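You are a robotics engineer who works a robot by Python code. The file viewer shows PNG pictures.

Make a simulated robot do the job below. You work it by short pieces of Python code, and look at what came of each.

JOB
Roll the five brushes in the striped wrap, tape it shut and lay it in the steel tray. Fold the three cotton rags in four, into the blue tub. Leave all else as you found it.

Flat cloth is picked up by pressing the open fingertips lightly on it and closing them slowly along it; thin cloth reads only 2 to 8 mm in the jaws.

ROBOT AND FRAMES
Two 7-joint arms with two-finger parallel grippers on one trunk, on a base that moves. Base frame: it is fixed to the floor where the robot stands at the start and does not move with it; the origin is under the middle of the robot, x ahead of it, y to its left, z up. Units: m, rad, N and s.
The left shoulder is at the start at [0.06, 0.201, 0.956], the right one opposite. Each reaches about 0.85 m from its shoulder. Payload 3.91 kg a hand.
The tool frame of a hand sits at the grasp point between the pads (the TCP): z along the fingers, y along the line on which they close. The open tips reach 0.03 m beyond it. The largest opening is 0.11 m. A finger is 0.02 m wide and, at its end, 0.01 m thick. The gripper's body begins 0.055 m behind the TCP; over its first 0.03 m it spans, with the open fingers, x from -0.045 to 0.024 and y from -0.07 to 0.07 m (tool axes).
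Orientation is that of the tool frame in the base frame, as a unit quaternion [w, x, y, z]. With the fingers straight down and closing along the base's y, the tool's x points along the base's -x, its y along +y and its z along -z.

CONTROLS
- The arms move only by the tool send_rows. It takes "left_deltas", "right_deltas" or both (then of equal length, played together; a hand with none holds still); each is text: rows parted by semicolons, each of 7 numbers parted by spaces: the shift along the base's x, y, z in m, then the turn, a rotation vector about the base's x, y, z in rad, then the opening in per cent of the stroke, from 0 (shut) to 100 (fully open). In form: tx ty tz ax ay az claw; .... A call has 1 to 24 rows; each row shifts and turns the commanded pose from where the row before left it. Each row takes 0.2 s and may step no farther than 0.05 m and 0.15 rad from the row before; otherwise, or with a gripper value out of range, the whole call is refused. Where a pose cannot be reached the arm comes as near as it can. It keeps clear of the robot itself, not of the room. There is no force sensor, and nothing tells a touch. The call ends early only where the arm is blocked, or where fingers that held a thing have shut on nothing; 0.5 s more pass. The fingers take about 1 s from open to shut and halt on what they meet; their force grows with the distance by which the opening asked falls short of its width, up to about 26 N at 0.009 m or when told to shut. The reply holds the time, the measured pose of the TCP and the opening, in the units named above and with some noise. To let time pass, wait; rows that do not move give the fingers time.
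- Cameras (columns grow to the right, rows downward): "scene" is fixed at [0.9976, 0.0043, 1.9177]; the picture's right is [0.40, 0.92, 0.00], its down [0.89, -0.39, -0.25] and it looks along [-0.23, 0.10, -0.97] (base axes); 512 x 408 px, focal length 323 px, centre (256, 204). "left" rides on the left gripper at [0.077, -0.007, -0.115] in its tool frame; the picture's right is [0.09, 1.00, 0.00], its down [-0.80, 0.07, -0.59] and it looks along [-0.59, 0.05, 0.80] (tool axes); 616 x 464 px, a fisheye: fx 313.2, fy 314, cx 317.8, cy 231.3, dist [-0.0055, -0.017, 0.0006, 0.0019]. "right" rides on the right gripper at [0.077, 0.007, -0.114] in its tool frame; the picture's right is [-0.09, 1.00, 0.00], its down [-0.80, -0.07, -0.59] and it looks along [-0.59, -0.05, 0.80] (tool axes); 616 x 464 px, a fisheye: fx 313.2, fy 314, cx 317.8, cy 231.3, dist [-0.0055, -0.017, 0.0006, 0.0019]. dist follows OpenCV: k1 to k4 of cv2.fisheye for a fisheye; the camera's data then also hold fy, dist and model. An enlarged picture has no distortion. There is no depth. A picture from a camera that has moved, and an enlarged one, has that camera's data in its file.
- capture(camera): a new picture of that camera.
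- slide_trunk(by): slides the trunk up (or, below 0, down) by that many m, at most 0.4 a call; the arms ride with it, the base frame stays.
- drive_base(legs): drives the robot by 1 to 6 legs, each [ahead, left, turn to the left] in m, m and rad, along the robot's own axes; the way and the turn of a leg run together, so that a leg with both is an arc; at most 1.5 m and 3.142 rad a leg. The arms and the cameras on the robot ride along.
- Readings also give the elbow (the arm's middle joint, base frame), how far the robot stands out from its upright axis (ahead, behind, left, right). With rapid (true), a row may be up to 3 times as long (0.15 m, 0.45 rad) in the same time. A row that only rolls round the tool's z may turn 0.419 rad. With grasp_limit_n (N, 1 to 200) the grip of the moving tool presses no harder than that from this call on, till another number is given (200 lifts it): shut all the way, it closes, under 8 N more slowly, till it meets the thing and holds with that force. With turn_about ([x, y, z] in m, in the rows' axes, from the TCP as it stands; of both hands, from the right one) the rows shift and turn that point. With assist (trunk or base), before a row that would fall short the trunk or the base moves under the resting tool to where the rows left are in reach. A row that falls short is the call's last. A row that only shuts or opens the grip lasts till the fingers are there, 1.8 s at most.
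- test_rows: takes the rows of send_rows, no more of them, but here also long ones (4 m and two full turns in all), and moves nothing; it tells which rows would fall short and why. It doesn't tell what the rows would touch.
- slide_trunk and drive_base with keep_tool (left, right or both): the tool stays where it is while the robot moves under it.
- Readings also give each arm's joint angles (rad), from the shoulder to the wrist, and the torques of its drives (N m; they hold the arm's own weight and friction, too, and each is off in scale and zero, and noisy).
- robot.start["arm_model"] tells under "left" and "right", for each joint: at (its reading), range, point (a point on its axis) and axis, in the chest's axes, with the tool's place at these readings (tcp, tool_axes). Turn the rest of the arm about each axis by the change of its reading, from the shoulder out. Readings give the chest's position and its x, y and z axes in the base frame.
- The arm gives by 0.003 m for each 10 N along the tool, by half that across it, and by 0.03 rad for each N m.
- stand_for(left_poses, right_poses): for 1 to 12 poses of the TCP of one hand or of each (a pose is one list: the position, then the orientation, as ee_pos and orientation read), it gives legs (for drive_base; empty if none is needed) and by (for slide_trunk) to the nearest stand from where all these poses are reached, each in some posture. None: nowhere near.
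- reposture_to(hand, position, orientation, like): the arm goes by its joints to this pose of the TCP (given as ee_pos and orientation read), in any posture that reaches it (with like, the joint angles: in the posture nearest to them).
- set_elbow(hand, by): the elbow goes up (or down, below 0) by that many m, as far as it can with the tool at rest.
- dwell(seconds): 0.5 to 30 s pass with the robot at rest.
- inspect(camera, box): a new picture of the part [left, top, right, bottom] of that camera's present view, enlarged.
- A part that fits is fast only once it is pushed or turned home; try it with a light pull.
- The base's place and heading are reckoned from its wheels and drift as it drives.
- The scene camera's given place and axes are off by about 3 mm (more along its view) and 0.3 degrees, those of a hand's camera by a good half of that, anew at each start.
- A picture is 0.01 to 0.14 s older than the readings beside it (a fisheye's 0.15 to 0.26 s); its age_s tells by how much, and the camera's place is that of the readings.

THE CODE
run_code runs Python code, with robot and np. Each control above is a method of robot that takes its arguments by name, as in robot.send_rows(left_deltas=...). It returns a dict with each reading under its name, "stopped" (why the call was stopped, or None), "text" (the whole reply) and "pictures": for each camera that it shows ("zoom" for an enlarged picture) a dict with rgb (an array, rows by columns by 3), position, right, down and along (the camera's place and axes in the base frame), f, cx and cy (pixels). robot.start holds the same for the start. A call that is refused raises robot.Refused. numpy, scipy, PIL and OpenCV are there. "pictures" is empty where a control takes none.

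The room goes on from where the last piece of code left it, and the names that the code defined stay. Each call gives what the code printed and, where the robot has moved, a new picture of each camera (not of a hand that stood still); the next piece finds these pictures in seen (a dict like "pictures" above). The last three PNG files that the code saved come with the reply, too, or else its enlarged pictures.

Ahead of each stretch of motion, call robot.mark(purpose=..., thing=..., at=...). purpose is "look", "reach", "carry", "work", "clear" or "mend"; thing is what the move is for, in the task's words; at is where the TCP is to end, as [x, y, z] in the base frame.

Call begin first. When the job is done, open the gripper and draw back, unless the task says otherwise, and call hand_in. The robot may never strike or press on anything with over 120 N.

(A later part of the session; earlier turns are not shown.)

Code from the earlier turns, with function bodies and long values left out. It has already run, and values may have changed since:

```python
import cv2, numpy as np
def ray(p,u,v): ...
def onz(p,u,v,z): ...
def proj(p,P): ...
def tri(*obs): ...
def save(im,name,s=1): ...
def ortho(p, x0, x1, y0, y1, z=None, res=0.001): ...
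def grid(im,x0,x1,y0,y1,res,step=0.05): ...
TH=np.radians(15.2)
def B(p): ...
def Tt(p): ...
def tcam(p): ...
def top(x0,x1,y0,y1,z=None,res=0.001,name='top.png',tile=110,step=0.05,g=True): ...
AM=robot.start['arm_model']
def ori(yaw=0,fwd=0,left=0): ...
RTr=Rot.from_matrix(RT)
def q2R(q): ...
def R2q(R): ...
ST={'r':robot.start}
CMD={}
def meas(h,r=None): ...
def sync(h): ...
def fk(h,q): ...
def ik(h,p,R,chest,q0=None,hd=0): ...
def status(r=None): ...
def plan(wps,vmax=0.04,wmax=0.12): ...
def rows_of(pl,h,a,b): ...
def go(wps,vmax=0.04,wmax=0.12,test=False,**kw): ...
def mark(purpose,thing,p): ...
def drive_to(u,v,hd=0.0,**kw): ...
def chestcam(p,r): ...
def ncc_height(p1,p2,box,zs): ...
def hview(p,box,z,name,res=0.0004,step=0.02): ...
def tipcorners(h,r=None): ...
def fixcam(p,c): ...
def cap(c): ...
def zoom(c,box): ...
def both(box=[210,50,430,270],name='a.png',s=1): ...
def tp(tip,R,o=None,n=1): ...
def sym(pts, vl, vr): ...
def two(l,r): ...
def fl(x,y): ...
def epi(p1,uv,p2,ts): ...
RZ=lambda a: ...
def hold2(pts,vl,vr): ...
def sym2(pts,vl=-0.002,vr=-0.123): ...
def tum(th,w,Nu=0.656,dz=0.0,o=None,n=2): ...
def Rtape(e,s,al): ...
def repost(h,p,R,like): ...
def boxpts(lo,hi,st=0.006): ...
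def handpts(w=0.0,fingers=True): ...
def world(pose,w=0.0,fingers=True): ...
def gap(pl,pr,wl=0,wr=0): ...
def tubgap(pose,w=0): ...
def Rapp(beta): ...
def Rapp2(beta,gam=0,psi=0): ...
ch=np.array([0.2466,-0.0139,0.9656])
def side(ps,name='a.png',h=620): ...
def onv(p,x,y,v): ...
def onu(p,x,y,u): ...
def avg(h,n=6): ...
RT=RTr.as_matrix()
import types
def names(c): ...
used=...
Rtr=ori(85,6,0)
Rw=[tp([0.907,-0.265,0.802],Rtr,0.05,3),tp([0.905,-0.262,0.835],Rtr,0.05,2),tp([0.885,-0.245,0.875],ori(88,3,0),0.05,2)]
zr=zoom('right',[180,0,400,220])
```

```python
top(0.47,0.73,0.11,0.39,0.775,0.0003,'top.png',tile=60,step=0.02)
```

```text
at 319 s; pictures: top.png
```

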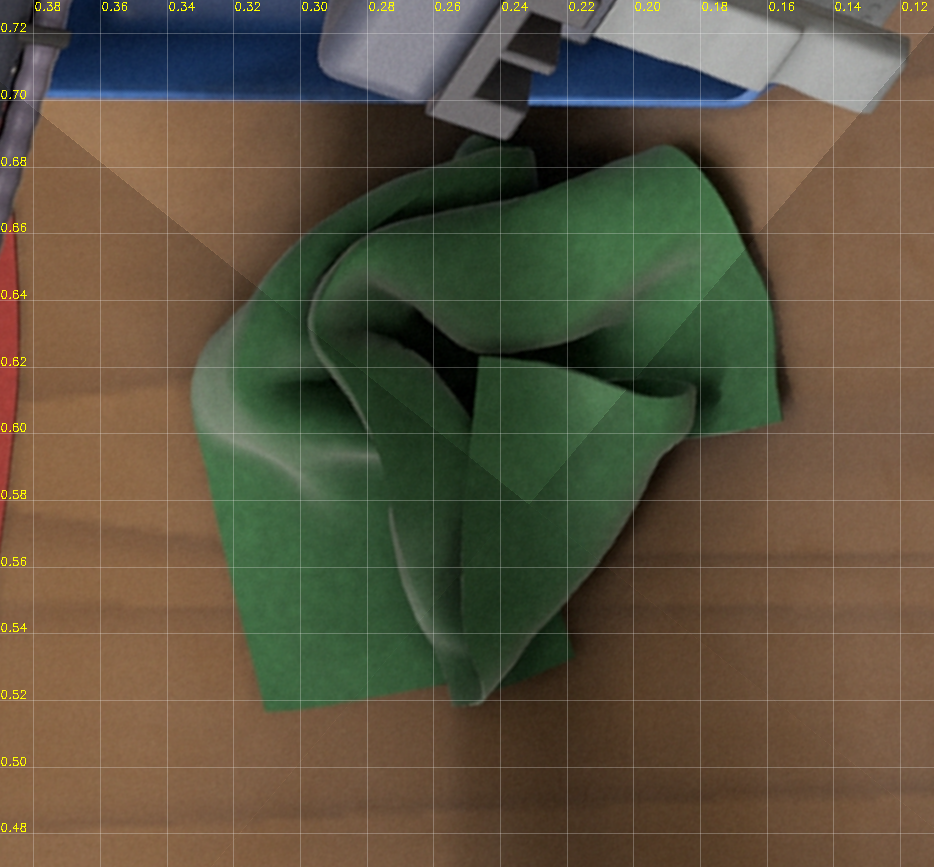

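```python
wL=tp([0.545,0.315,0.90],ori(-90,0,0))
q0=np.array(ST['r']['left_joint angles'])
q1,e=ik('left',wL[0],wL[1],ch,[0.3,0.3,-0.4,2.1,0.63,0.8,1.05]);print(q1.round(2),e)
for s_ in np.linspace(0,1,11):
    a,b_,el=fk('left',q0+(q1-q0)*s_); P_=world((a+ch,b_),0.02); print(round(s_,1),(a+ch).round(3),'minz',P_[:,2].min().round(3),tubgap((a+ch,b_),0.02))
for nm,w in dict(hover=tp([0.62,0.20,0.88],ori(90,0,15)),low=tp([0.61,0.24,0.79],ori(90,0,25))).items():
    print(nm,ik('right',w[0],w[1],ch,[-0.4,0.7,0.3,1.8,-0.6,0.9,-0.3]))
```

```text
[ 0.04 -0.1  -0.2   2.12  2.73 -1.08  1.52] 0.0001
0.0 [0.766 0.094 0.951] minz 0.917 0.072
0.1 [0.789 0.061 1.057] minz 0.991 0.146
0.2 [0.82  0.083 1.166] minz 1.023 0.178
0.3 [0.844 0.157 1.252] minz 1.038 0.193
0.4 [0.848 0.266 1.293] minz 1.051 0.206
0.5 [0.824 0.38  1.28 ] minz 1.061 0.216
0.6 [0.773 0.469 1.218] minz 1.069 0.23
0.7 [0.704 0.508 1.126] minz 1.059 0.268
0.8 [0.634 0.486 1.031] minz 0.996 None
0.9 [0.577 0.414 0.959] minz 0.924 None
1.0 [0.545 0.315 0.93 ] minz 0.9 None
hover (array([-0.5994,  0.9287,  0.4607,  1.4139, -0.5061,  0.991 , -0.3585]), 0.0)
low (array([-0.5634,  1.0886,  0.4319,  1.5265, -0.5956,  0.5883, -0.3043]), 0.0)
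at 319 s; pictures: none, as the robot has not moved
```

```python
print(np.round(robot.start['left_joint angles'],2),np.round(robot.start['right_joint angles'],2))
print(np.round(AM['left']['axis'],2),np.round(AM['right']['axis'],2))
rs=np.random.RandomState(1)
for w in (wL,tp([0.535,0.30,0.76],ori(-90,0,0))):
    sol=[]
    for i in range(40):
        s0=np.r_[rs.uniform(-1,1),rs.uniform(0,1),rs.uniform(-1,1),2.0,rs.uniform(-2.8,2.8),rs.uniform(-1.5,1.5),rs.uniform(-2.8,2.8)]
        q_,e=ik('left',w[0],w[1],ch,s0)
        if e<1e-3: sol.append(np.r_[q_,fk('left',q_)[2][3]+ch])
    sol=np.array(sol); print(sol[np.argsort(sol[:,4])].round(2)[::2]); print()
```

```text
[ 0.15  0.25 -0.05  1.41 -0.33  1.42 -0.16] [ 0.41  0.17  0.05  1.73 -0.37  1.14 -0.22]
[[-0.    0.34  0.94]
 [-0.15  0.93 -0.34]
 [-0.25 -0.37 -0.9 ]
 [-0.2   0.93 -0.32]
 [-0.98 -0.16  0.15]
 [-0.16  0.99 -0.  ]
 [-0.    0.    1.  ]] [[ 0.    0.34 -0.94]
 [ 0.4   0.86  0.31]
 [ 0.15 -0.4   0.9 ]
 [ 0.35  0.88  0.33]
 [ 0.89 -0.2  -0.41]
 [ 0.22  0.98  0.  ]
 [ 0.    0.   -1.  ]]
[[ 1.89 -0.6   1.19  2.12 -2.81 -1.05  0.73  0.36  0.11  1.29]
 [-1.24  0.61 -1.96  2.11 -2.8  -1.05  0.72  0.37  0.11  1.29]
 [ 2.   -0.76  1.15  2.12 -2.63 -1.13  0.54  0.4   0.07  1.27]
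 [-0.97  1.03 -2.08  2.12 -2.38 -1.33  0.25  0.47  0.02  1.21]
 [ 2.19 -1.06  1.05  2.12 -2.36 -1.35  0.23  0.47  0.02  1.2 ]
 [-1.39 -0.61 -1.18  2.12 -0.89  1.49 -1.08  0.27  0.46  1.16]
 [-0.55 -0.14 -0.73  2.12 -0.49  1.12 -1.53  0.26  0.33  1.27]
 [-0.43 -0.13 -0.63  2.12 -0.47  1.11 -1.55  0.27  0.32  1.27]
 [-0.38 -0.12 -0.58  2.11 -0.46  1.1  -1.56  0.27  0.32  1.28]
 [-0.3  -0.12 -0.5   2.12 -0.45  1.1  -1.58  0.27  0.31  1.28]
 [ 0.11 -0.1  -0.13  2.11 -0.4   1.08 -1.63  0.27  0.3   1.28]
 [ 0.36 -0.1   0.1   2.12 -0.38  1.07 -1.66  0.27  0.29  1.29]
 [ 0.76 -0.11  0.46  2.12 -0.33  1.05 -1.71  0.28  0.28  1.29]
 [-1.12  0.8  -2.    2.12  0.56  1.15 -2.65  0.41  0.06  1.26]
 [-0.51  1.58 -2.44  2.12  1.11  1.95  2.95  0.6   0.03  1.02]
 [ 1.57  0.88  2.02  2.12  2.1  -1.76  2.25  0.31  0.51  1.08]
 [-0.09 -0.11 -0.32  2.12  2.72 -1.09  1.54  0.27  0.31  1.28]
 [ 0.07 -0.1  -0.17  2.12  2.73 -1.08  1.52  0.27  0.3   1.28]]

[[-0.59  0.49 -1.16  2.33 -2.81 -0.45  0.8   0.44  0.21  1.28]
 [-0.74  1.01 -1.57  2.33 -2.03 -0.85  0.08  0.52  0.07  1.2 ]
 [ 0.94  0.29  0.61  2.33 -0.9   0.65 -1.18  0.36  0.37  1.24]
 [ 0.78  0.26  0.43  2.33 -0.83  0.61 -1.24  0.37  0.36  1.25]
 [ 0.66  0.25  0.3   2.33 -0.78  0.58 -1.28  0.37  0.35  1.26]
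 [ 0.63  0.25  0.26  2.33 -0.77  0.58 -1.29  0.37  0.35  1.26]
 [ 0.56  0.24  0.18  2.33 -0.74  0.56 -1.32  0.37  0.34  1.26]
 [ 0.37  0.24 -0.02  2.33 -0.67  0.53 -1.39  0.38  0.33  1.26]
 [ 0.3   0.24 -0.1   2.33 -0.63  0.52 -1.42  0.38  0.32  1.27]
 [ 0.11  0.25 -0.31  2.33 -0.54  0.49 -1.51  0.39  0.31  1.27]
 [ 0.07  0.26 -0.36  2.33 -0.51  0.48 -1.54  0.39  0.31  1.27]
 [-0.1   0.28 -0.55  2.33 -0.41  0.46 -1.64  0.4   0.29  1.27]
 [-0.36  0.34 -0.85  2.33 -0.14  0.43 -1.89  0.41  0.26  1.28]
 [-0.59  0.49 -1.15  2.33  0.32  0.45 -2.33  0.44  0.21  1.28]
 [-0.65  0.58 -1.27  2.33  0.54  0.49 -2.54  0.45  0.18  1.27]
 [ 0.28  0.24 -0.13  2.33  2.52 -0.52  1.71  0.38  0.32  1.27]
 [ 0.19  0.25 -0.23  2.33  2.56 -0.5   1.67  0.39  0.31  1.27]
 [ 0.14  0.25 -0.28  2.33  2.59 -0.49  1.64  0.39  0.31  1.27]
 [ 0.11  0.25 -0.31  2.33  2.6  -0.49  1.63  0.39  0.31  1.27]]
at 319 s; pictures: none, as the robot has not moved
```

```python
wL=tp([0.545,0.315,0.90],ori(-90,0,0))
q1,e=ik('left',wL[0],wL[1],ch,[0.1,-0.1,-0.13,2.11,-0.4,1.08,-1.63]);print(q1.round(2),e)
for s_ in np.linspace(0,1,11):
    a,b_,el=fk('left',q0+(q1-q0)*s_); P_=world((a+ch,b_),0.02); print(round(s_,1),(a+ch).round(3),'minz',P_[:,2].min().round(3),tubgap((a+ch,b_),0.02))
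```

```text
[ 0.11 -0.1  -0.14  2.12 -0.4   1.08 -1.63] 0.0
0.0 [0.766 0.094 0.951] minz 0.917 0.072
0.1 [0.809 0.079 0.984] minz 0.944 0.099
0.2 [0.853 0.088 1.02 ] minz 0.975 0.13
0.3 [0.889 0.122 1.051] minz 1.002 0.157
0.4 [0.908 0.177 1.069] minz 1.018 0.173
0.5 [0.903 0.242 1.068] minz 1.02 0.175
0.6 [0.87  0.304 1.049] minz 1.01 0.165
0.7 [0.81  0.348 1.016] minz 0.98 0.135
0.8 [0.73  0.366 0.978] minz 0.94 0.095
0.9 [0.639 0.354 0.946] minz 0.91 None
1.0 [0.545 0.315 0.93 ] minz 0.9 None
at 319 s; pictures: none, as the robot has not moved
```

```python
mark('reach','green rag: near left corner',wL[0])
repost('left',wL[0],wL[1],q1)
wR=tp([0.615,0.165,0.875],ori(90,0,18),0.04)
Rw=[tp([0.76,-0.08,0.90],ori(90,0,6),0.04),wR]
print(gap(wL,wR,0.03,0.04),tubgap(wR,0.04))
mark('reach','green rag: top corner',wR[0])
go({'right':Rw,'left':[None,(None,None,0.034)]}); status()
pl=cap('left');pr=cap('right')
```

```text
reposture None
0.0926 None
left p [0.5456 0.3156 0.9293] err [ 0.6  0.6 -0.7] rerr [-0.1  0.2  0.1] w 0.0337 q [ 0.07 -0.1  -0.18  2.11 -0.4   1.08 -1.62] tq [-1.58, -4.13, 1.91, -4.24, -0.03, -0.09, -0.03]
right p [0.6148 0.1551 0.9034] err [-0.2 -0.6 -0.1] rerr [-0.1  0.1  0.1] w 0.0398 q [-0.48  0.84  0.51  1.59 -0.52  0.88 -0.37] tq [-3.9, -15.04, 4.46, -4.98, 0.15, -0.5, -0.02]
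chest [ 0.2454 -0.0132  0.9654] hd -0.0003 t 327.2 stopped None
at 327 s; pictures: scene, right, left
```

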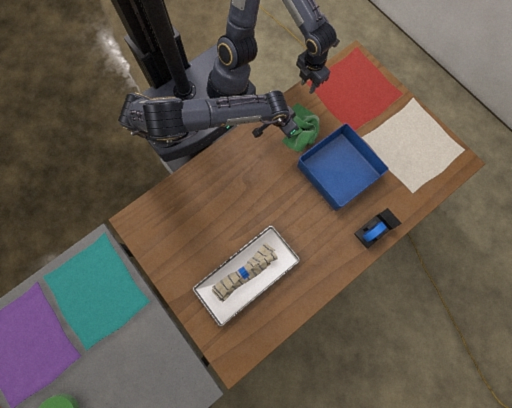

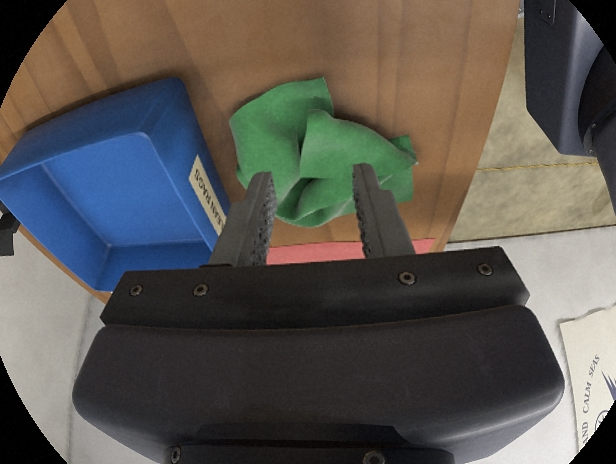

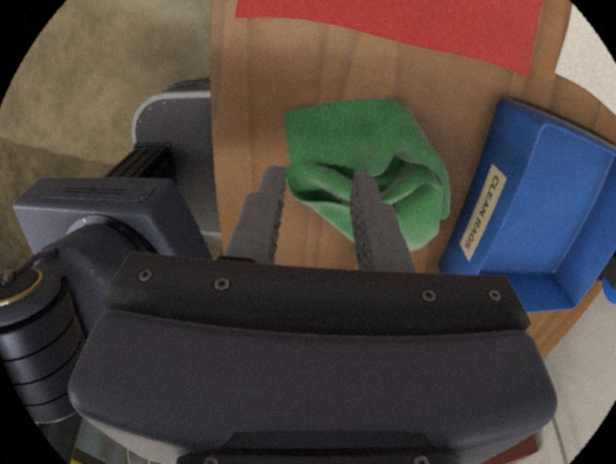

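```python
zl=zoom('left',[270,80,460,270]);zr=zoom('right',[225,55,425,255]);side([zl,zr],h=700)
```

```text
at 327 s; pictures: a.png
```

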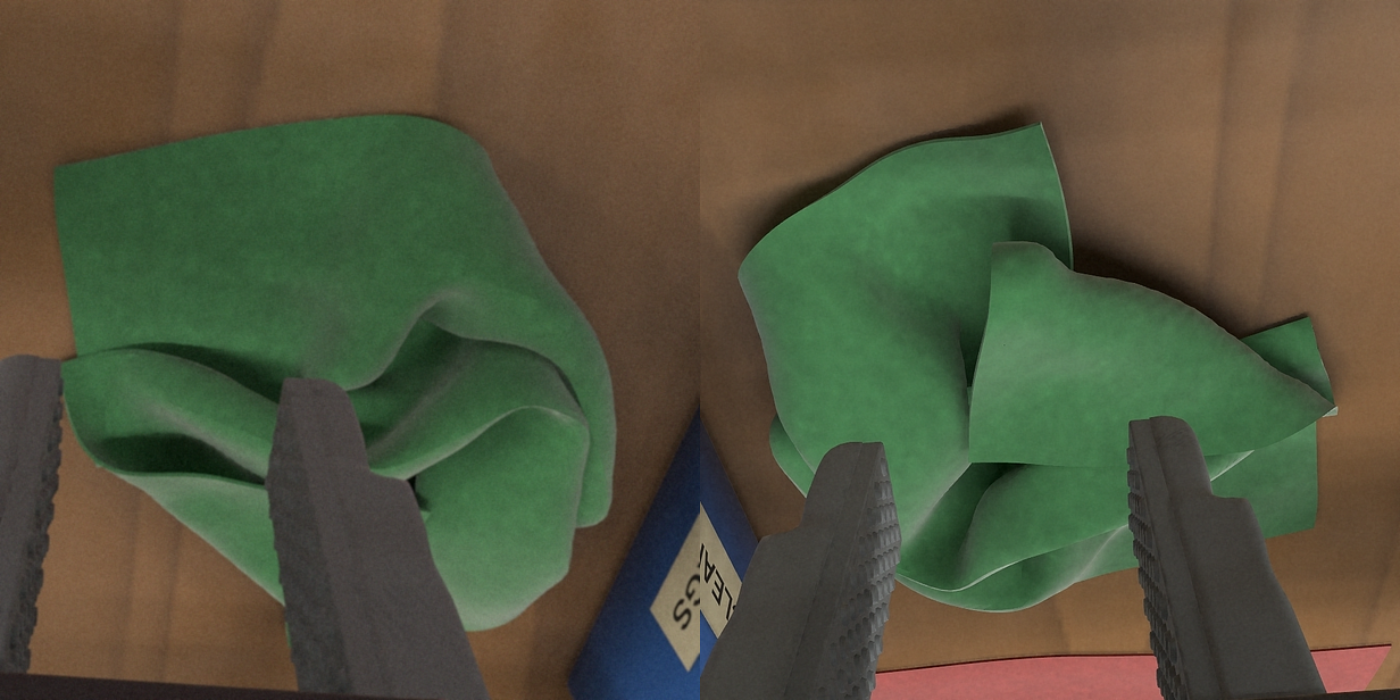

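```python
k7=616/700
zs=zoom('scene',[275,100,330,155]);save(zs['rgb'],'b.png',2)
print('C1',onz(zl,54*k7,167*k7,0.763).round(4),onz(zr,(1316-700)*k7,526*k7,0.763).round(4))
print('C1 edges',onz(zl,77*k7,355*k7,0.763).round(4),onz(zl,300*k7,122*k7,0.763).round(4))
for z in (0.775,0.785,0.795,0.805,0.815):
    C3=onz(zr,(970-700)*k7,461*k7,z); print(z,C3.round(4),(proj(zs,C3)*2).round(),(proj(zl,C3)/k7).round())
for z in (0.763,0.77,0.777):
    C2=onz(zr,(1041-700)*k7,124*k7,z); print('C2',z,C2.round(4),(proj(zs,C2)*2).round())
```

```text
C1 [0.514 0.317 0.763] [0.5137 0.3133 0.763 ]
C1 edges [0.5222 0.2625 0.763 ] [0.5787 0.3344 0.763 ]
0.775 [0.6342 0.2548 0.775 ] [568. 473.] [440. 426.]
0.785 [0.6329 0.2451 0.785 ] [542. 473.] [434. 470.]
0.795 [0.6315 0.2353 0.795 ] [515. 473.] [429. 515.]
0.805 [0.6302 0.2256 0.805 ] [488. 473.] [423. 560.]
0.815 [0.6289 0.2158 0.815 ] [461. 473.] [418. 606.]
C2 0.763 [0.6047 0.1584 0.763 ] [207. 624.]
C2 0.77 [0.6047 0.155  0.77  ] [199. 621.]
C2 0.777 [0.6048 0.1515 0.777 ] [191. 617.]
at 327 s; pictures: b.png
```

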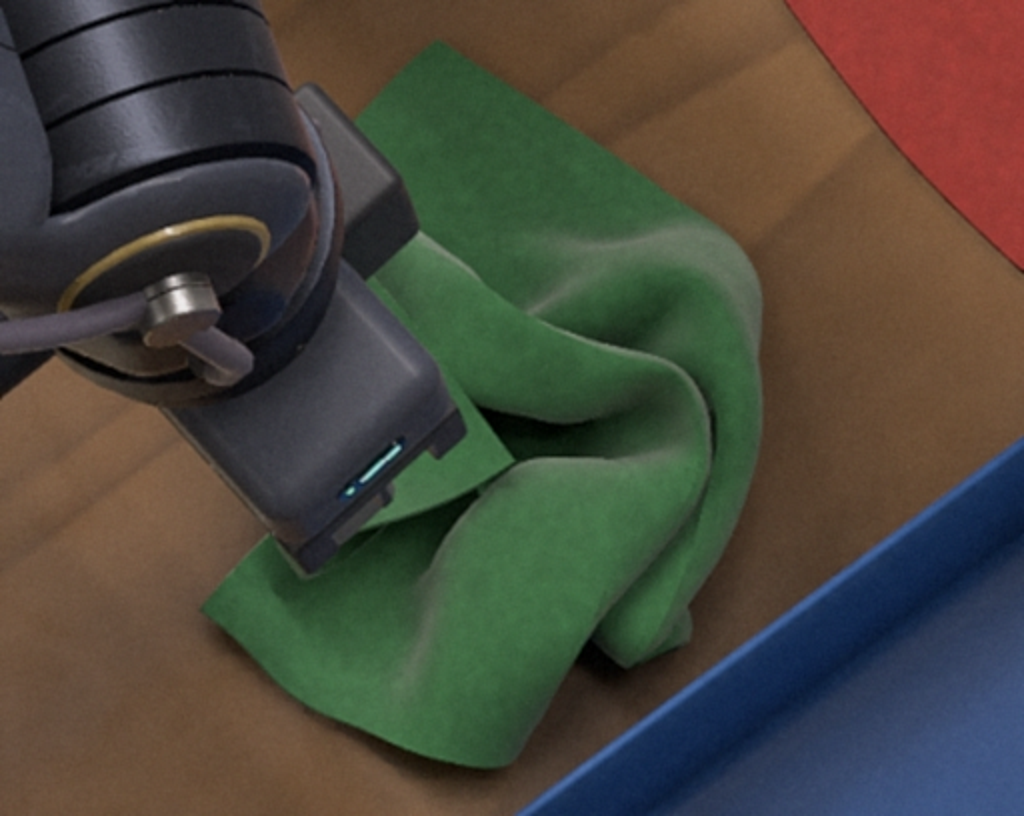

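```python
RL=ori(-90); RR=ori(90)
mark('reach','green rag: near left corner',(0.552,0.305,0.79))
w=two([((0.540,0.307,0.84),RL,0.034),((0.5385,0.305,0.80),RL,0.034,2),((0.5385,0.305,0.7898),None,None,2),(None,None,None,1),((0.5515,0.305,0.7902),None,0.0,4)],
      [((0.61,0.10,0.915),ori(90,0,24),0.045),((0.605,0.04,0.925),ori(90,0,32),0.05),((0.60,-0.02,0.935),ori(90,0,40),0.055),((0.60,-0.05,0.94),ori(90,0,44),0.06),((0.60,-0.16,0.95),ori(90,0,55),0.06)])
go(w,grasp_limit_n=20);status()
zl=zoom('left',[230,70,430,270]);save(zl['rgb'],'a.png',1)
```

```text
left p [0.5518 0.3041 0.7917] err [ 0.3 -0.9  1.5] rerr [ 0.2  0.1 -0.1] w 0.0024 q [ 0.15  0.27 -0.26  2.27 -0.52  0.53 -1.52] tq [-2.53, -6.19, 0.39, -2.49, -0.05, -0.21, -0.03]
right p [ 0.5999 -0.1602  0.9493] err [-0.1 -0.2 -0.7] rerr [ 0.  -0.1 -0.2] w 0.0598 q [ 1.32  0.54  1.38  2.08  0.1   0.94 -1.6 ] tq [-2.9, -9.87, 4.8, -3.52, 0.72, -0.14, -0.04]
chest [ 0.2452 -0.0146  0.9654] hd -0.0003 t 330.7 stopped None
at 331 s; pictures: scene, right, left, a.png
```

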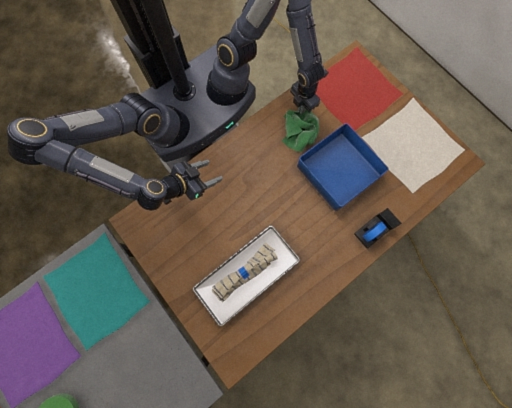

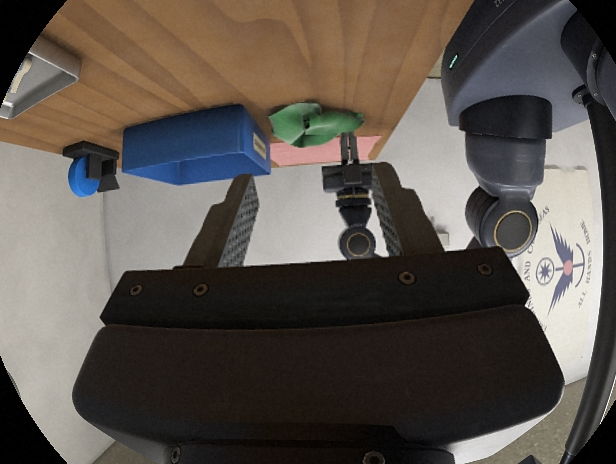

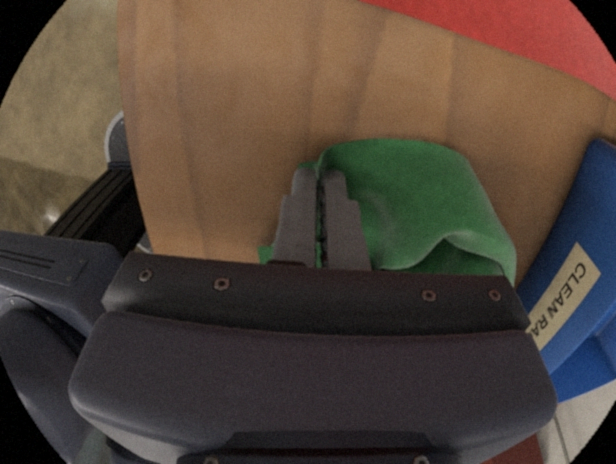

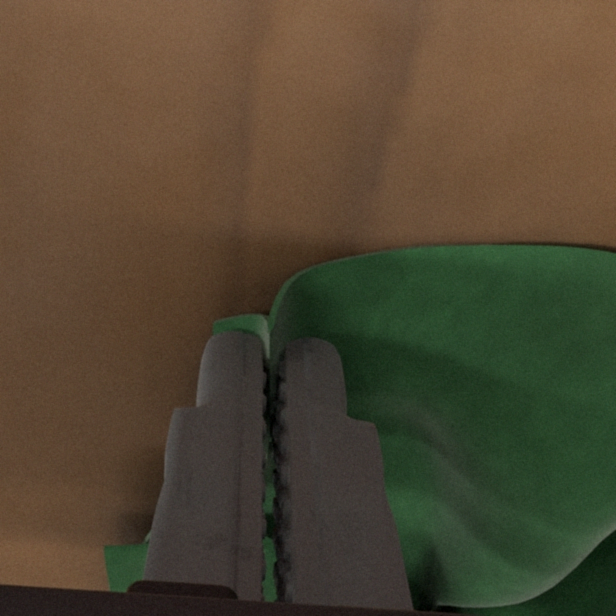

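```python
Lw=[((0.555,0.298,0.87),RL,None,3),((0.57,0.25,1.01),ori(-90,0,-5),None),((0.60,0.15,1.12),ori(-90,0,-12),None),((0.62,0.06,1.145),ori(-90,0,-15),None,4)]
mark('work','green rag: lift it to spread it',Lw[-1][0])
go({'left':Lw},vmax=0.035);status()
zr=zoom('right',[200,60,440,300]);zs=zoom('scene',[215,95,315,195]);zr['rgb']=zr['rgb'];side([zr,zs],h=700)
```

```text
left p [0.6201 0.059  1.1445] err [ 0.1 -1.  -0.5] rerr [0.  0.1 0. ] w 0.0024 q [-0.35  0.18  0.26  1.4  -0.12  1.61 -0.96] tq [-2.86, -6.44, 2.04, -5.35, 0.23, -0.29, -0.05]
right p [ 0.5998 -0.1602  0.9492] err [-0.2 -0.2 -0.8] rerr [ 0.  -0.1 -0.2] w 0.0598 q [ 1.32  0.54  1.39  2.08  0.1   0.94 -1.6 ] tq [-2.33, -10.4, 5.12, -3.71, 0.77, -0.01, -0.04]
chest [ 0.2453 -0.0147  0.9654] hd -0.0003 t 334.5 stopped None
at 335 s; pictures: scene, left, a.png
```

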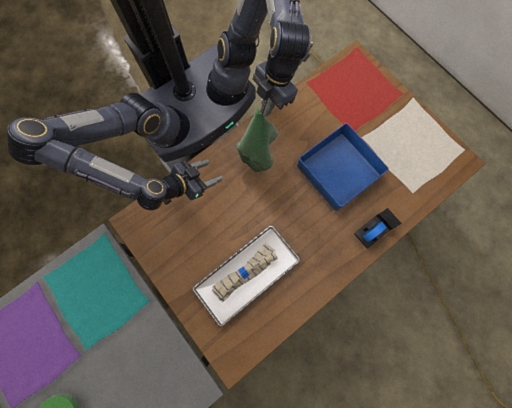

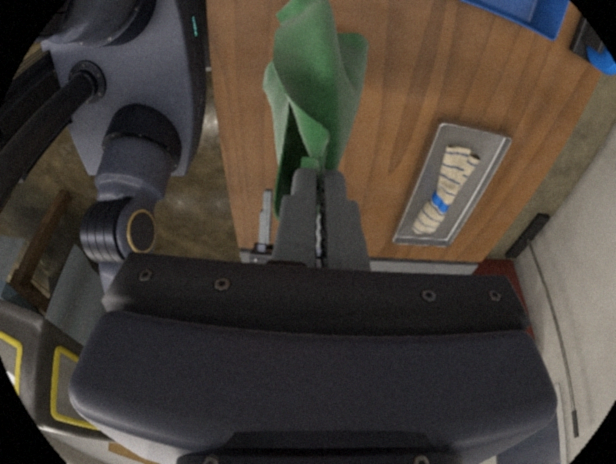

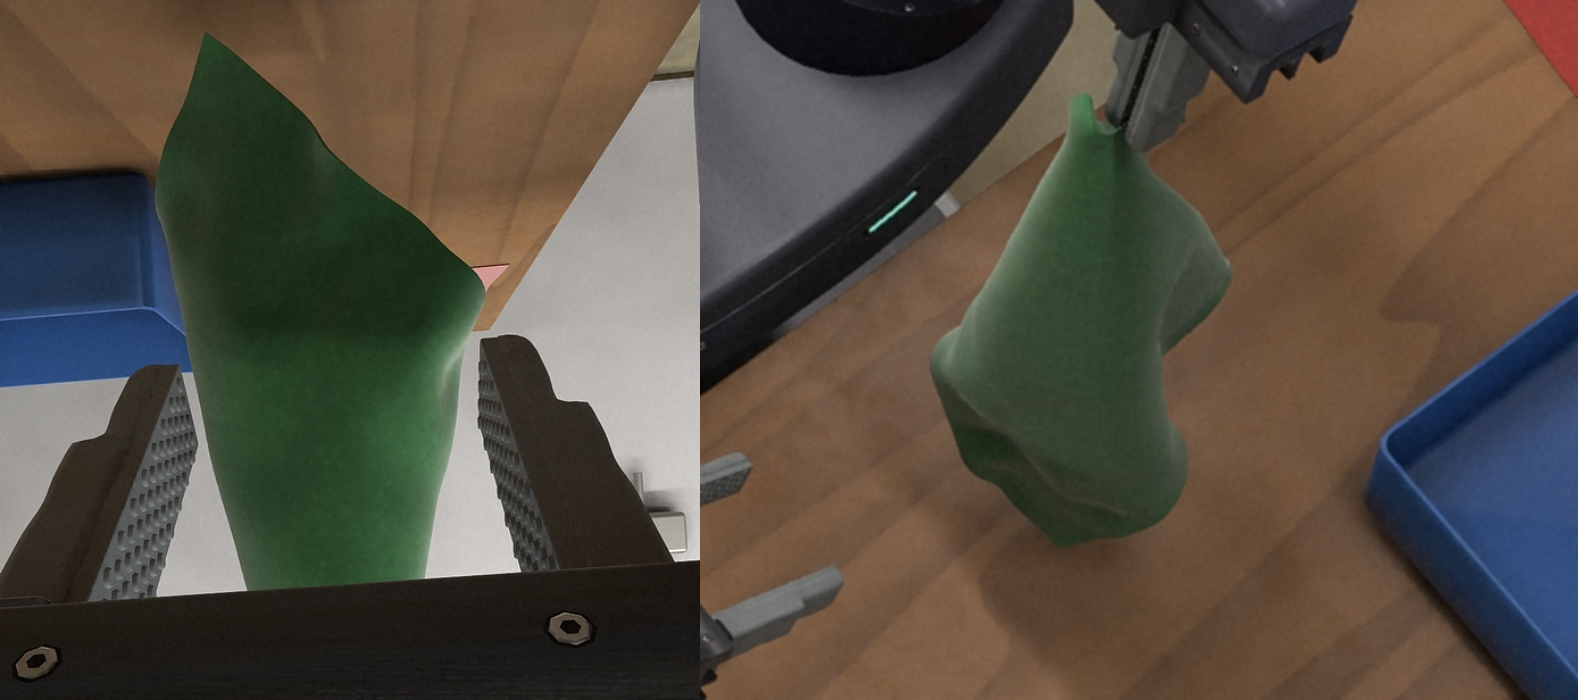

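```python
zl=zoom('left',[215,0,415,200]);save(zl['rgb'],'a.png',1.5)
print(np.round(zl['position'],3))
print('bottom corner',tri((zr,206*k7,33*k7),(zs,(1060-700)*408/700,545*408/700)))
pl=cap('left')
```

```text
[0.614 0.163 1.236]
bottom corner (array([ 0.6423, -0.0105,  0.7805]), [0.0026, 0.0026])
at 338 s; pictures: a.png
```

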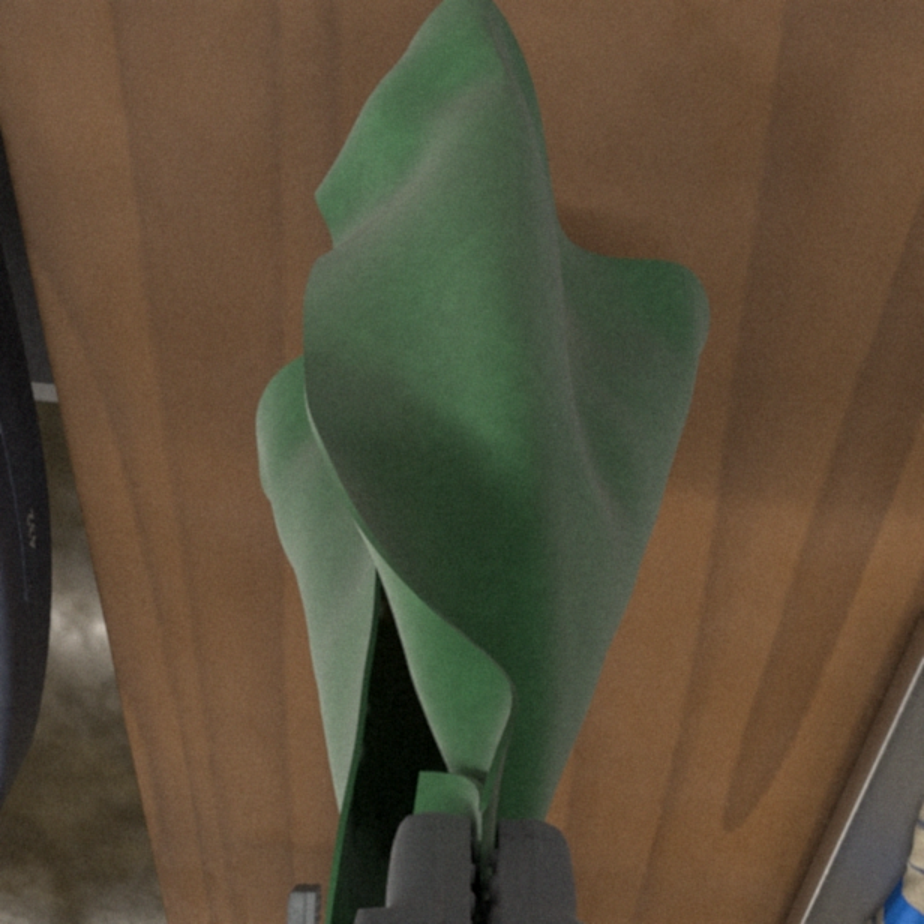

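```python
tipL=CMD['left'][0]+CMD['left'][1].apply([0,0,0.03]);print(tipL)
zs=zoom('scene',[235,105,295,175]);save(zs['rgb'],'b.png',2)
for nm,uv in dict(c4=(316,195),e1=(335,248),e2=(315,265),e3=(305,400),e4=(510,690),top=(465,2)).items():
    o,d=ray(zl,uv[0]/1.5,uv[1]/1.5)
    print(nm,[( (o+d*t).round(3).tolist(),round(float(np.linalg.norm(o+d*t-tipL)),3),(proj(zs,o+d*t)*2).round().tolist()) for t in ((0.32,0.35,0.38) if nm!='e4' else (0.18,0.2))])
```

```text
[0.62   0.0522 1.116 ]
c4 [([0.575, 0.087, 0.927], 0.197, [496.0, 255.0]), ([0.571, 0.079, 0.898], 0.225, [467.0, 307.0]), ([0.567, 0.072, 0.87], 0.253, [440.0, 356.0])]
e1 [([0.579, 0.077, 0.929], 0.193, [480.0, 282.0]), ([0.576, 0.069, 0.901], 0.221, [450.0, 335.0]), ([0.573, 0.061, 0.872], 0.249, [422.0, 386.0])]
e2 [([0.574, 0.074, 0.931], 0.192, [461.0, 274.0]), ([0.571, 0.065, 0.902], 0.22, [429.0, 327.0]), ([0.567, 0.057, 0.874], 0.248, [400.0, 378.0])]
e3 [([0.572, 0.047, 0.94], 0.182, [382.0, 306.0]), ([0.568, 0.036, 0.913], 0.21, [345.0, 362.0]), ([0.564, 0.025, 0.885], 0.239, [310.0, 416.0])]
e4 [([0.624, 0.064, 1.086], 0.033, [564.0, 142.0]), ([0.625, 0.053, 1.069], 0.047, [530.0, 204.0])]
top [([0.607, 0.121, 0.918], 0.21, [658.0, 281.0]), ([0.606, 0.117, 0.889], 0.237, [640.0, 334.0]), ([0.606, 0.113, 0.859], 0.265, [623.0, 384.0])]
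at 339 s; pictures: b.png
```

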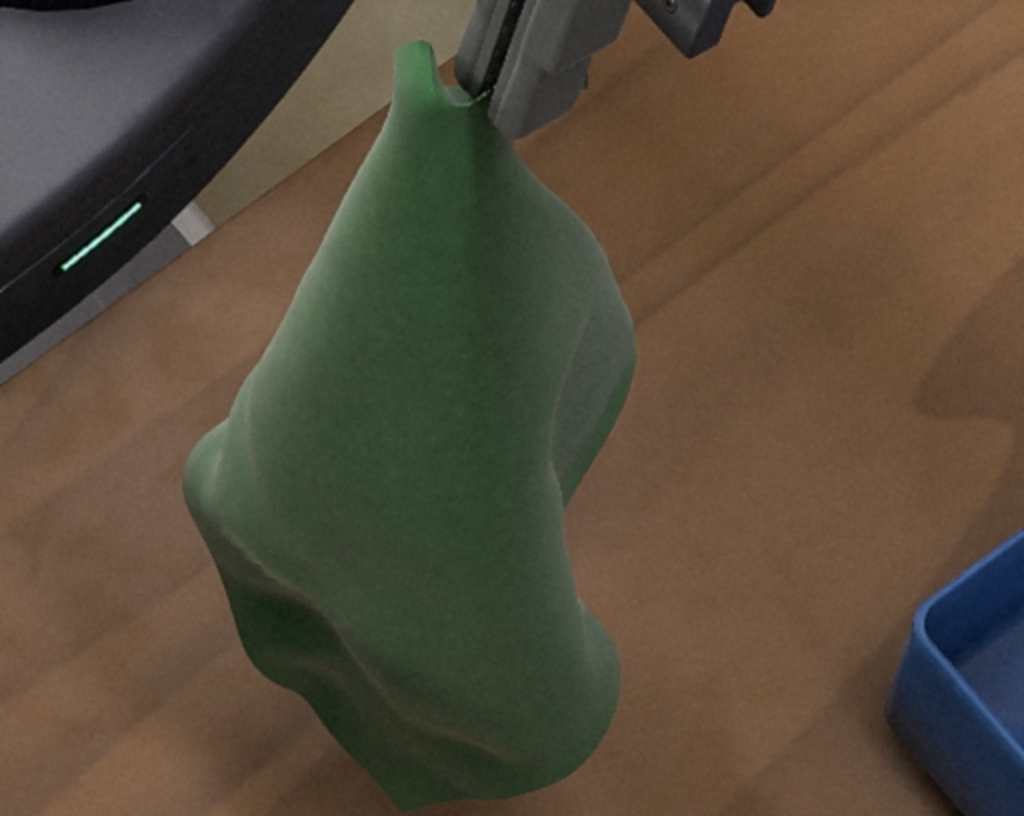

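```python
R80=RZ(80)*CMD['left'][1]
Lw=[tp([0.635,0.055,1.125],R80,None,14)]
r_=go({'left':Lw},test=True)
mark('work','green rag: turn its corner to the right hand',Lw[-1][0])
go({'left':Lw});status()
zr=zoom('right',[200,40,440,280]);zs=zoom('scene',[225,110,295,180]);side([zr,zs],h=700)
```

```text
14 rows: every row is in reach
left p [0.6271 0.0557 1.1541] err [-0.3 -0.6  0.1] rerr [0.2 0.1 0. ] w 0.0024 q [-0.57  0.16  0.2   1.45 -0.43  1.56  0.56] tq [-2.64, -5.01, 1.85, -6.1, -0.12, -0.44, -0.03]
right p [ 0.5998 -0.1603  0.9493] err [-0.2 -0.3 -0.7] rerr [ 0.  -0.1 -0.2] w 0.0598 q [ 1.32  0.54  1.38  2.08  0.1   0.94 -1.6 ] tq [-2.26, -10.64, 5.11, -3.58, 0.8, -0.03, -0.05]
chest [ 0.2452 -0.0147  0.9654] hd -0.0003 t 343.3 stopped None
at 343 s; pictures: scene, left, a.png
```

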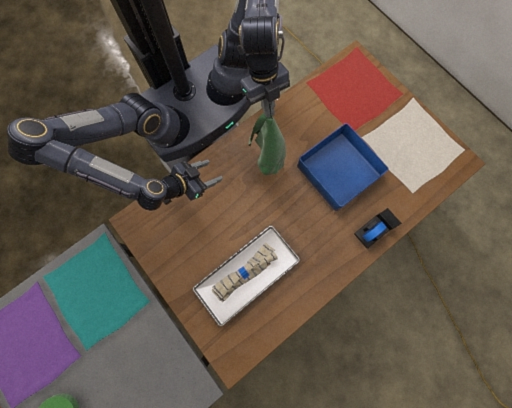

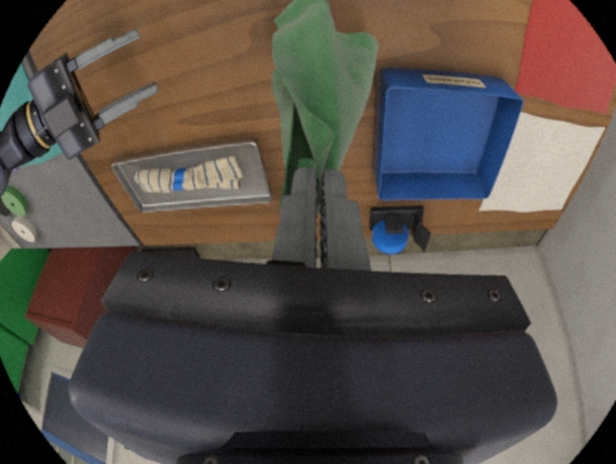

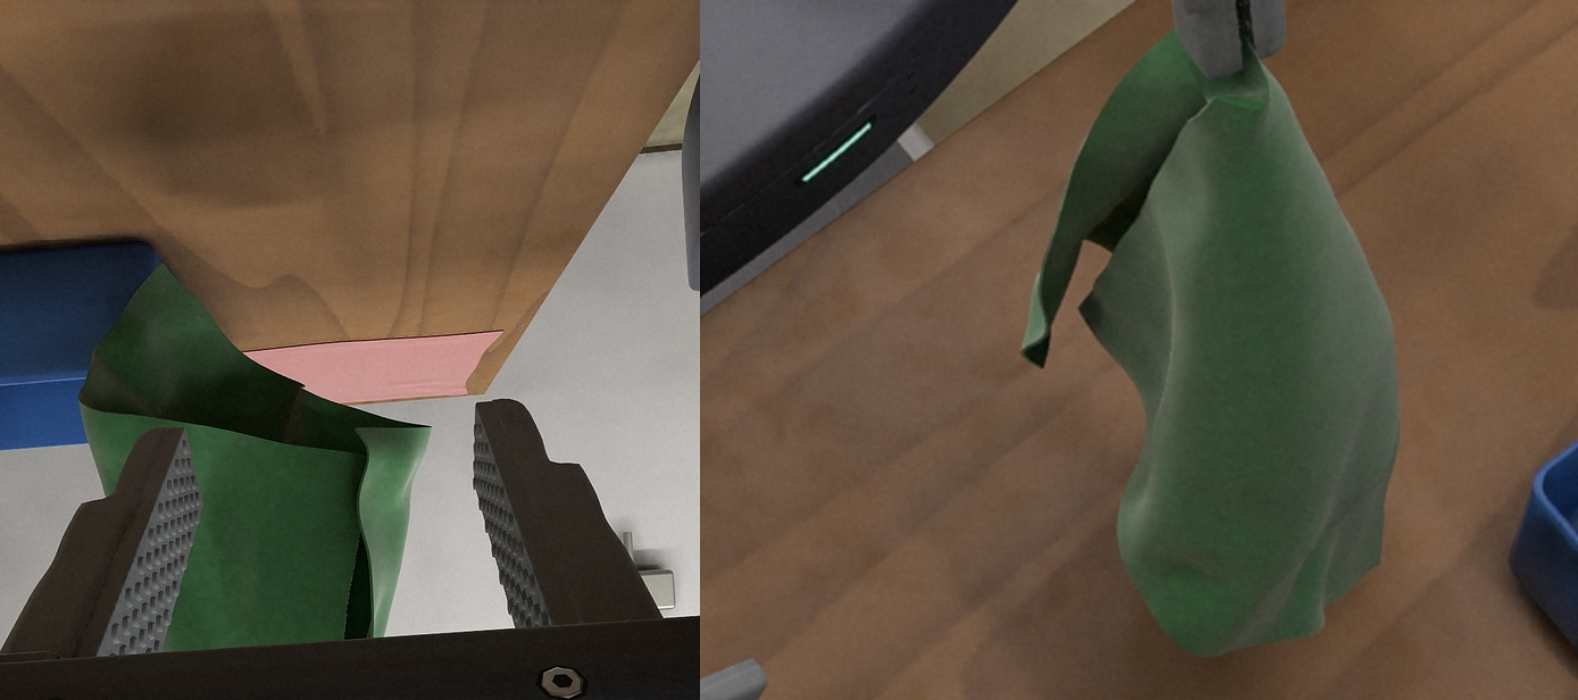

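```python
zr=zoom('right',[260,130,400,270]);zs=zoom('scene',[235,115,285,165]);zl=zoom('left',[240,0,400,160]);side([zr,zs],h=700);save(zl['rgb'],'b.png',1.2)
```

```text
at 346 s; pictures: a.png, b.png
```

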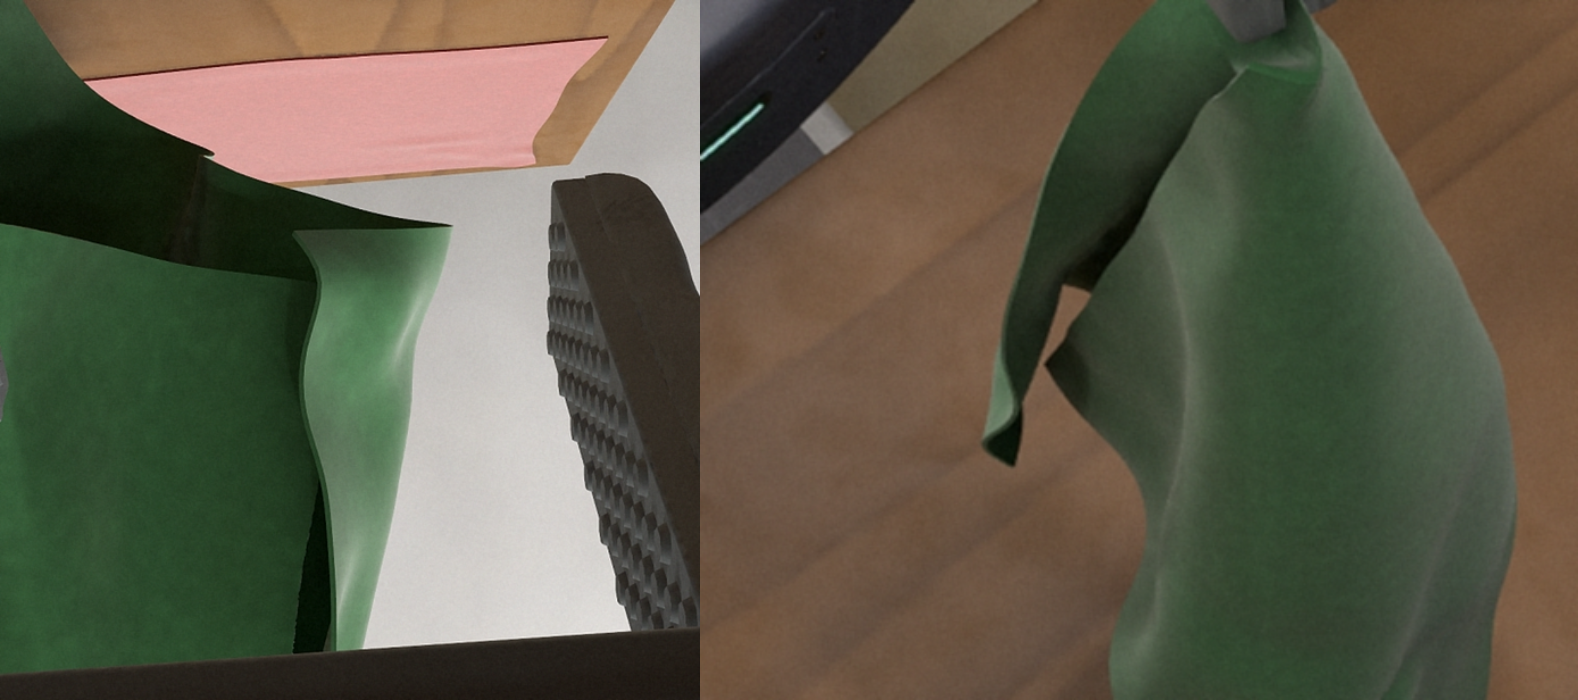

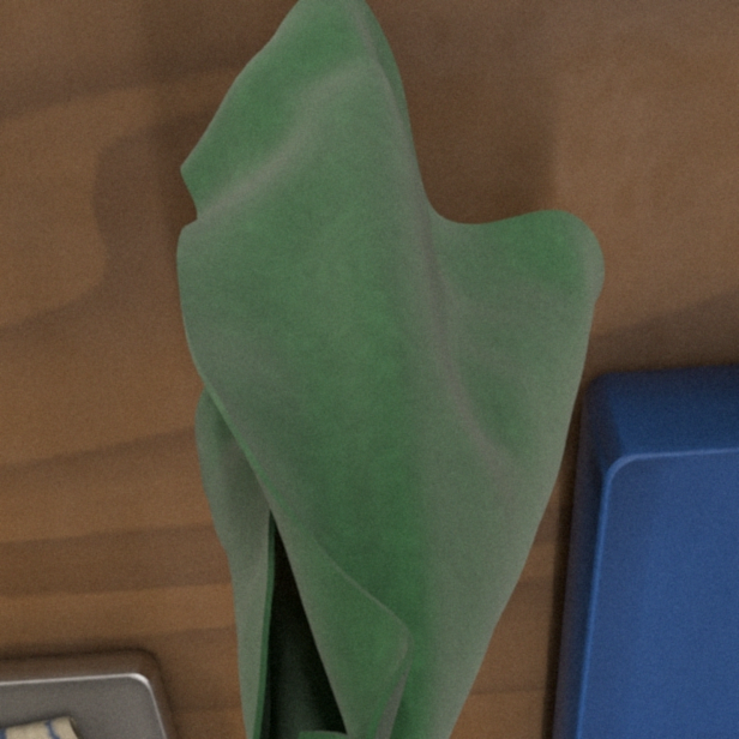

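```python
s7=408/700
C4,e=tri((zr,293*k7,232*k7),(zs,(1014-700)*s7,466*s7),(zl,181/1.2,168/1.2));print('corner',C4.round(4),e, np.linalg.norm(C4-np.array([0.635,0.055,1.125])))
print('bend',tri((zr,452*k7,226*k7),(zl,300/1.2,0)))
for uv in [(318,280),(302,380),(325,490),(335,640),(452,226),(410,370)]:
    o,d=ray(zr,uv[0]*k7,uv[1]*k7)
    print(uv,[((o+d*t).round(3).tolist(),(proj(zs,o+d*t)/s7+[700,0]).round().tolist(),(proj(zl,o+d*t)*1.2).round().tolist()) for t in (0.27,0.29,0.31,0.34)])
```

```text
corner [0.6004 0.0075 0.9035] [0.0023, 0.0039, 0.0045] 0.22911750206095358
bend (array([0.568 , 0.0399, 0.899 ]), [0.0003, 0.0003])
(318, 280) [([0.597, -0.03, 0.918], [866.0, 533.0], [45.0, 194.0]), ([0.598, -0.011, 0.915], [933.0, 491.0], [121.0, 186.0]), ([0.598, 0.009, 0.913], [999.0, 448.0], [197.0, 177.0]), ([0.599, 0.039, 0.909], [1098.0, 386.0], [310.0, 165.0])]
(302, 380) [([0.601, -0.029, 0.935], [878.0, 513.0], [42.0, 235.0]), ([0.602, -0.009, 0.934], [948.0, 468.0], [120.0, 229.0]), ([0.603, 0.011, 0.933], [1016.0, 423.0], [198.0, 223.0]), ([0.604, 0.041, 0.931], [1119.0, 357.0], [316.0, 215.0])]
(325, 490) [([0.599, -0.028, 0.956], [869.0, 467.0], [22.0, 249.0]), ([0.599, -0.008, 0.956], [939.0, 418.0], [104.0, 244.0]), ([0.6, 0.012, 0.956], [1009.0, 369.0], [186.0, 239.0]), ([0.601, 0.042, 0.957], [1113.0, 296.0], [312.0, 231.0])]
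(335, 640) [([0.599, -0.03, 0.983], [857.0, 421.0], [-13.0, 290.0]), ([0.599, -0.01, 0.985], [928.0, 367.0], [72.0, 289.0]), ([0.6, 0.01, 0.987], [999.0, 314.0], [159.0, 287.0]), ([0.601, 0.039, 0.991], [1106.0, 233.0], [293.0, 284.0])]
(452, 226) [([0.573, -0.032, 0.91], [799.0, 475.0], [13.0, 66.0]), ([0.571, -0.012, 0.907], [861.0, 429.0], [91.0, 47.0]), ([0.57, 0.008, 0.904], [922.0, 384.0], [170.0, 28.0]), ([0.568, 0.037, 0.899], [1013.0, 316.0], [288.0, -0.0])]
(410, 370) [([0.582, -0.029, 0.935], [827.0, 452.0], [15.0, 137.0]), ([0.581, -0.009, 0.934], [892.0, 403.0], [96.0, 124.0]), ([0.58, 0.011, 0.932], [957.0, 355.0], [178.0, 109.0]), ([0.579, 0.041, 0.931], [1054.0, 283.0], [303.0, 88.0])]
at 346 s; pictures: none, as the robot has not moved
```

```python
edge=np.array([(1045,365),(1070,400),(1100,430),(1125,458),(1140,490),(1145,530),(1135,570),(1115,610),(1110,660)],float)
ed=np.vstack([np.linspace(edge[i],edge[i+1],20) for i in range(len(edge)-1)])
for uv in [(0,225),(100,245),(200,268),(315,282)]:
    best=min(((tri((zr,uv[0]*k7,uv[1]*k7),(zs,(x_-700)*s7,y_*s7)),(x_,y_)) for x_,y_ in ed),key=lambda t:t[0][1][0])
    print(uv,best[0][0].round(3),best[0][1],np.round(best[1]))
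print([onz(zs,(1045-700)*s7,365*s7,z).round(3) for z in (0.90,0.91,0.92)])
print([onz(zs,(1014-700)*s7,466*s7,z).round(3) for z in (0.90,0.91)],[onz(zs,(982-700)*s7,443*s7,z).round(3) for z in (0.91,0.92,0.93)])
```

```text
(0, 225) [ 0.657 -0.002  0.9  ] [0.0041, 0.0041] [1110.  660.]
(100, 245) [0.643 0.01  0.902] [0.0001, 0.0001] [1120.  599.]
(200, 268) [0.625 0.031 0.905] [0.0001, 0.0001] [1139.  488.]
(315, 282) [0.599 0.031 0.91 ] [0.0001, 0.0001] [1073.  403.]
[array([0.583, 0.035, 0.9  ]), array([0.587, 0.032, 0.91 ]), array([0.591, 0.029, 0.92 ])]
[array([0.599, 0.013, 0.9  ]), array([0.603, 0.01 , 0.91 ])] [array([0.593, 0.008, 0.91 ]), array([0.597, 0.005, 0.92 ]), array([0.601, 0.002, 0.93 ])]
at 346 s; pictures: none, as the robot has not moved
```

```python
Rg=RZ(25)*ori(90,0,75);tipg=np.array([0.5905,0.018,0.918]);ax=Rg.apply([0,0,1]);print(ax)
w={'right':[tp(tipg-0.07*ax,Rg,0.04),tp(tipg-0.014*ax,Rg,0.036,3)]}
r_=go(w,test=True)
mark('reach','green rag: second corner',tipg-0.03*ax)
go(w);status()
zr=zoom('right',[235,90,395,250]);zs=zoom('scene',[230,120,280,170]);side([zr,zs],h=700)
```

```text
[-0.4082  0.8754 -0.2588]
8 rows: every row is in reach
left p [0.6275 0.0559 1.1539] err [ 0.2 -0.4 -0.1] rerr [0.2 0.1 0. ] w 0.0024 q [-0.57  0.16  0.2   1.45 -0.43  1.56  0.56] tq [-2.86, -5.45, 1.58, -5.75, -0.13, -0.31, 0.01]
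right p [ 0.608  -0.0203  0.9292] err [-0.4  0.2 -0.2] rerr [-0.2  0.  -0.2] w 0.0357 q [ 0.72  1.07  1.15  1.87  0.03  0.97 -1.66] tq [-4.49, -14.22, 7.03, -1.7, 0.98, 0.1, -0.04]
chest [ 0.2458 -0.0146  0.9654] hd -0.0003 t 348.7 stopped None
at 349 s; pictures: scene, right, a.png
```

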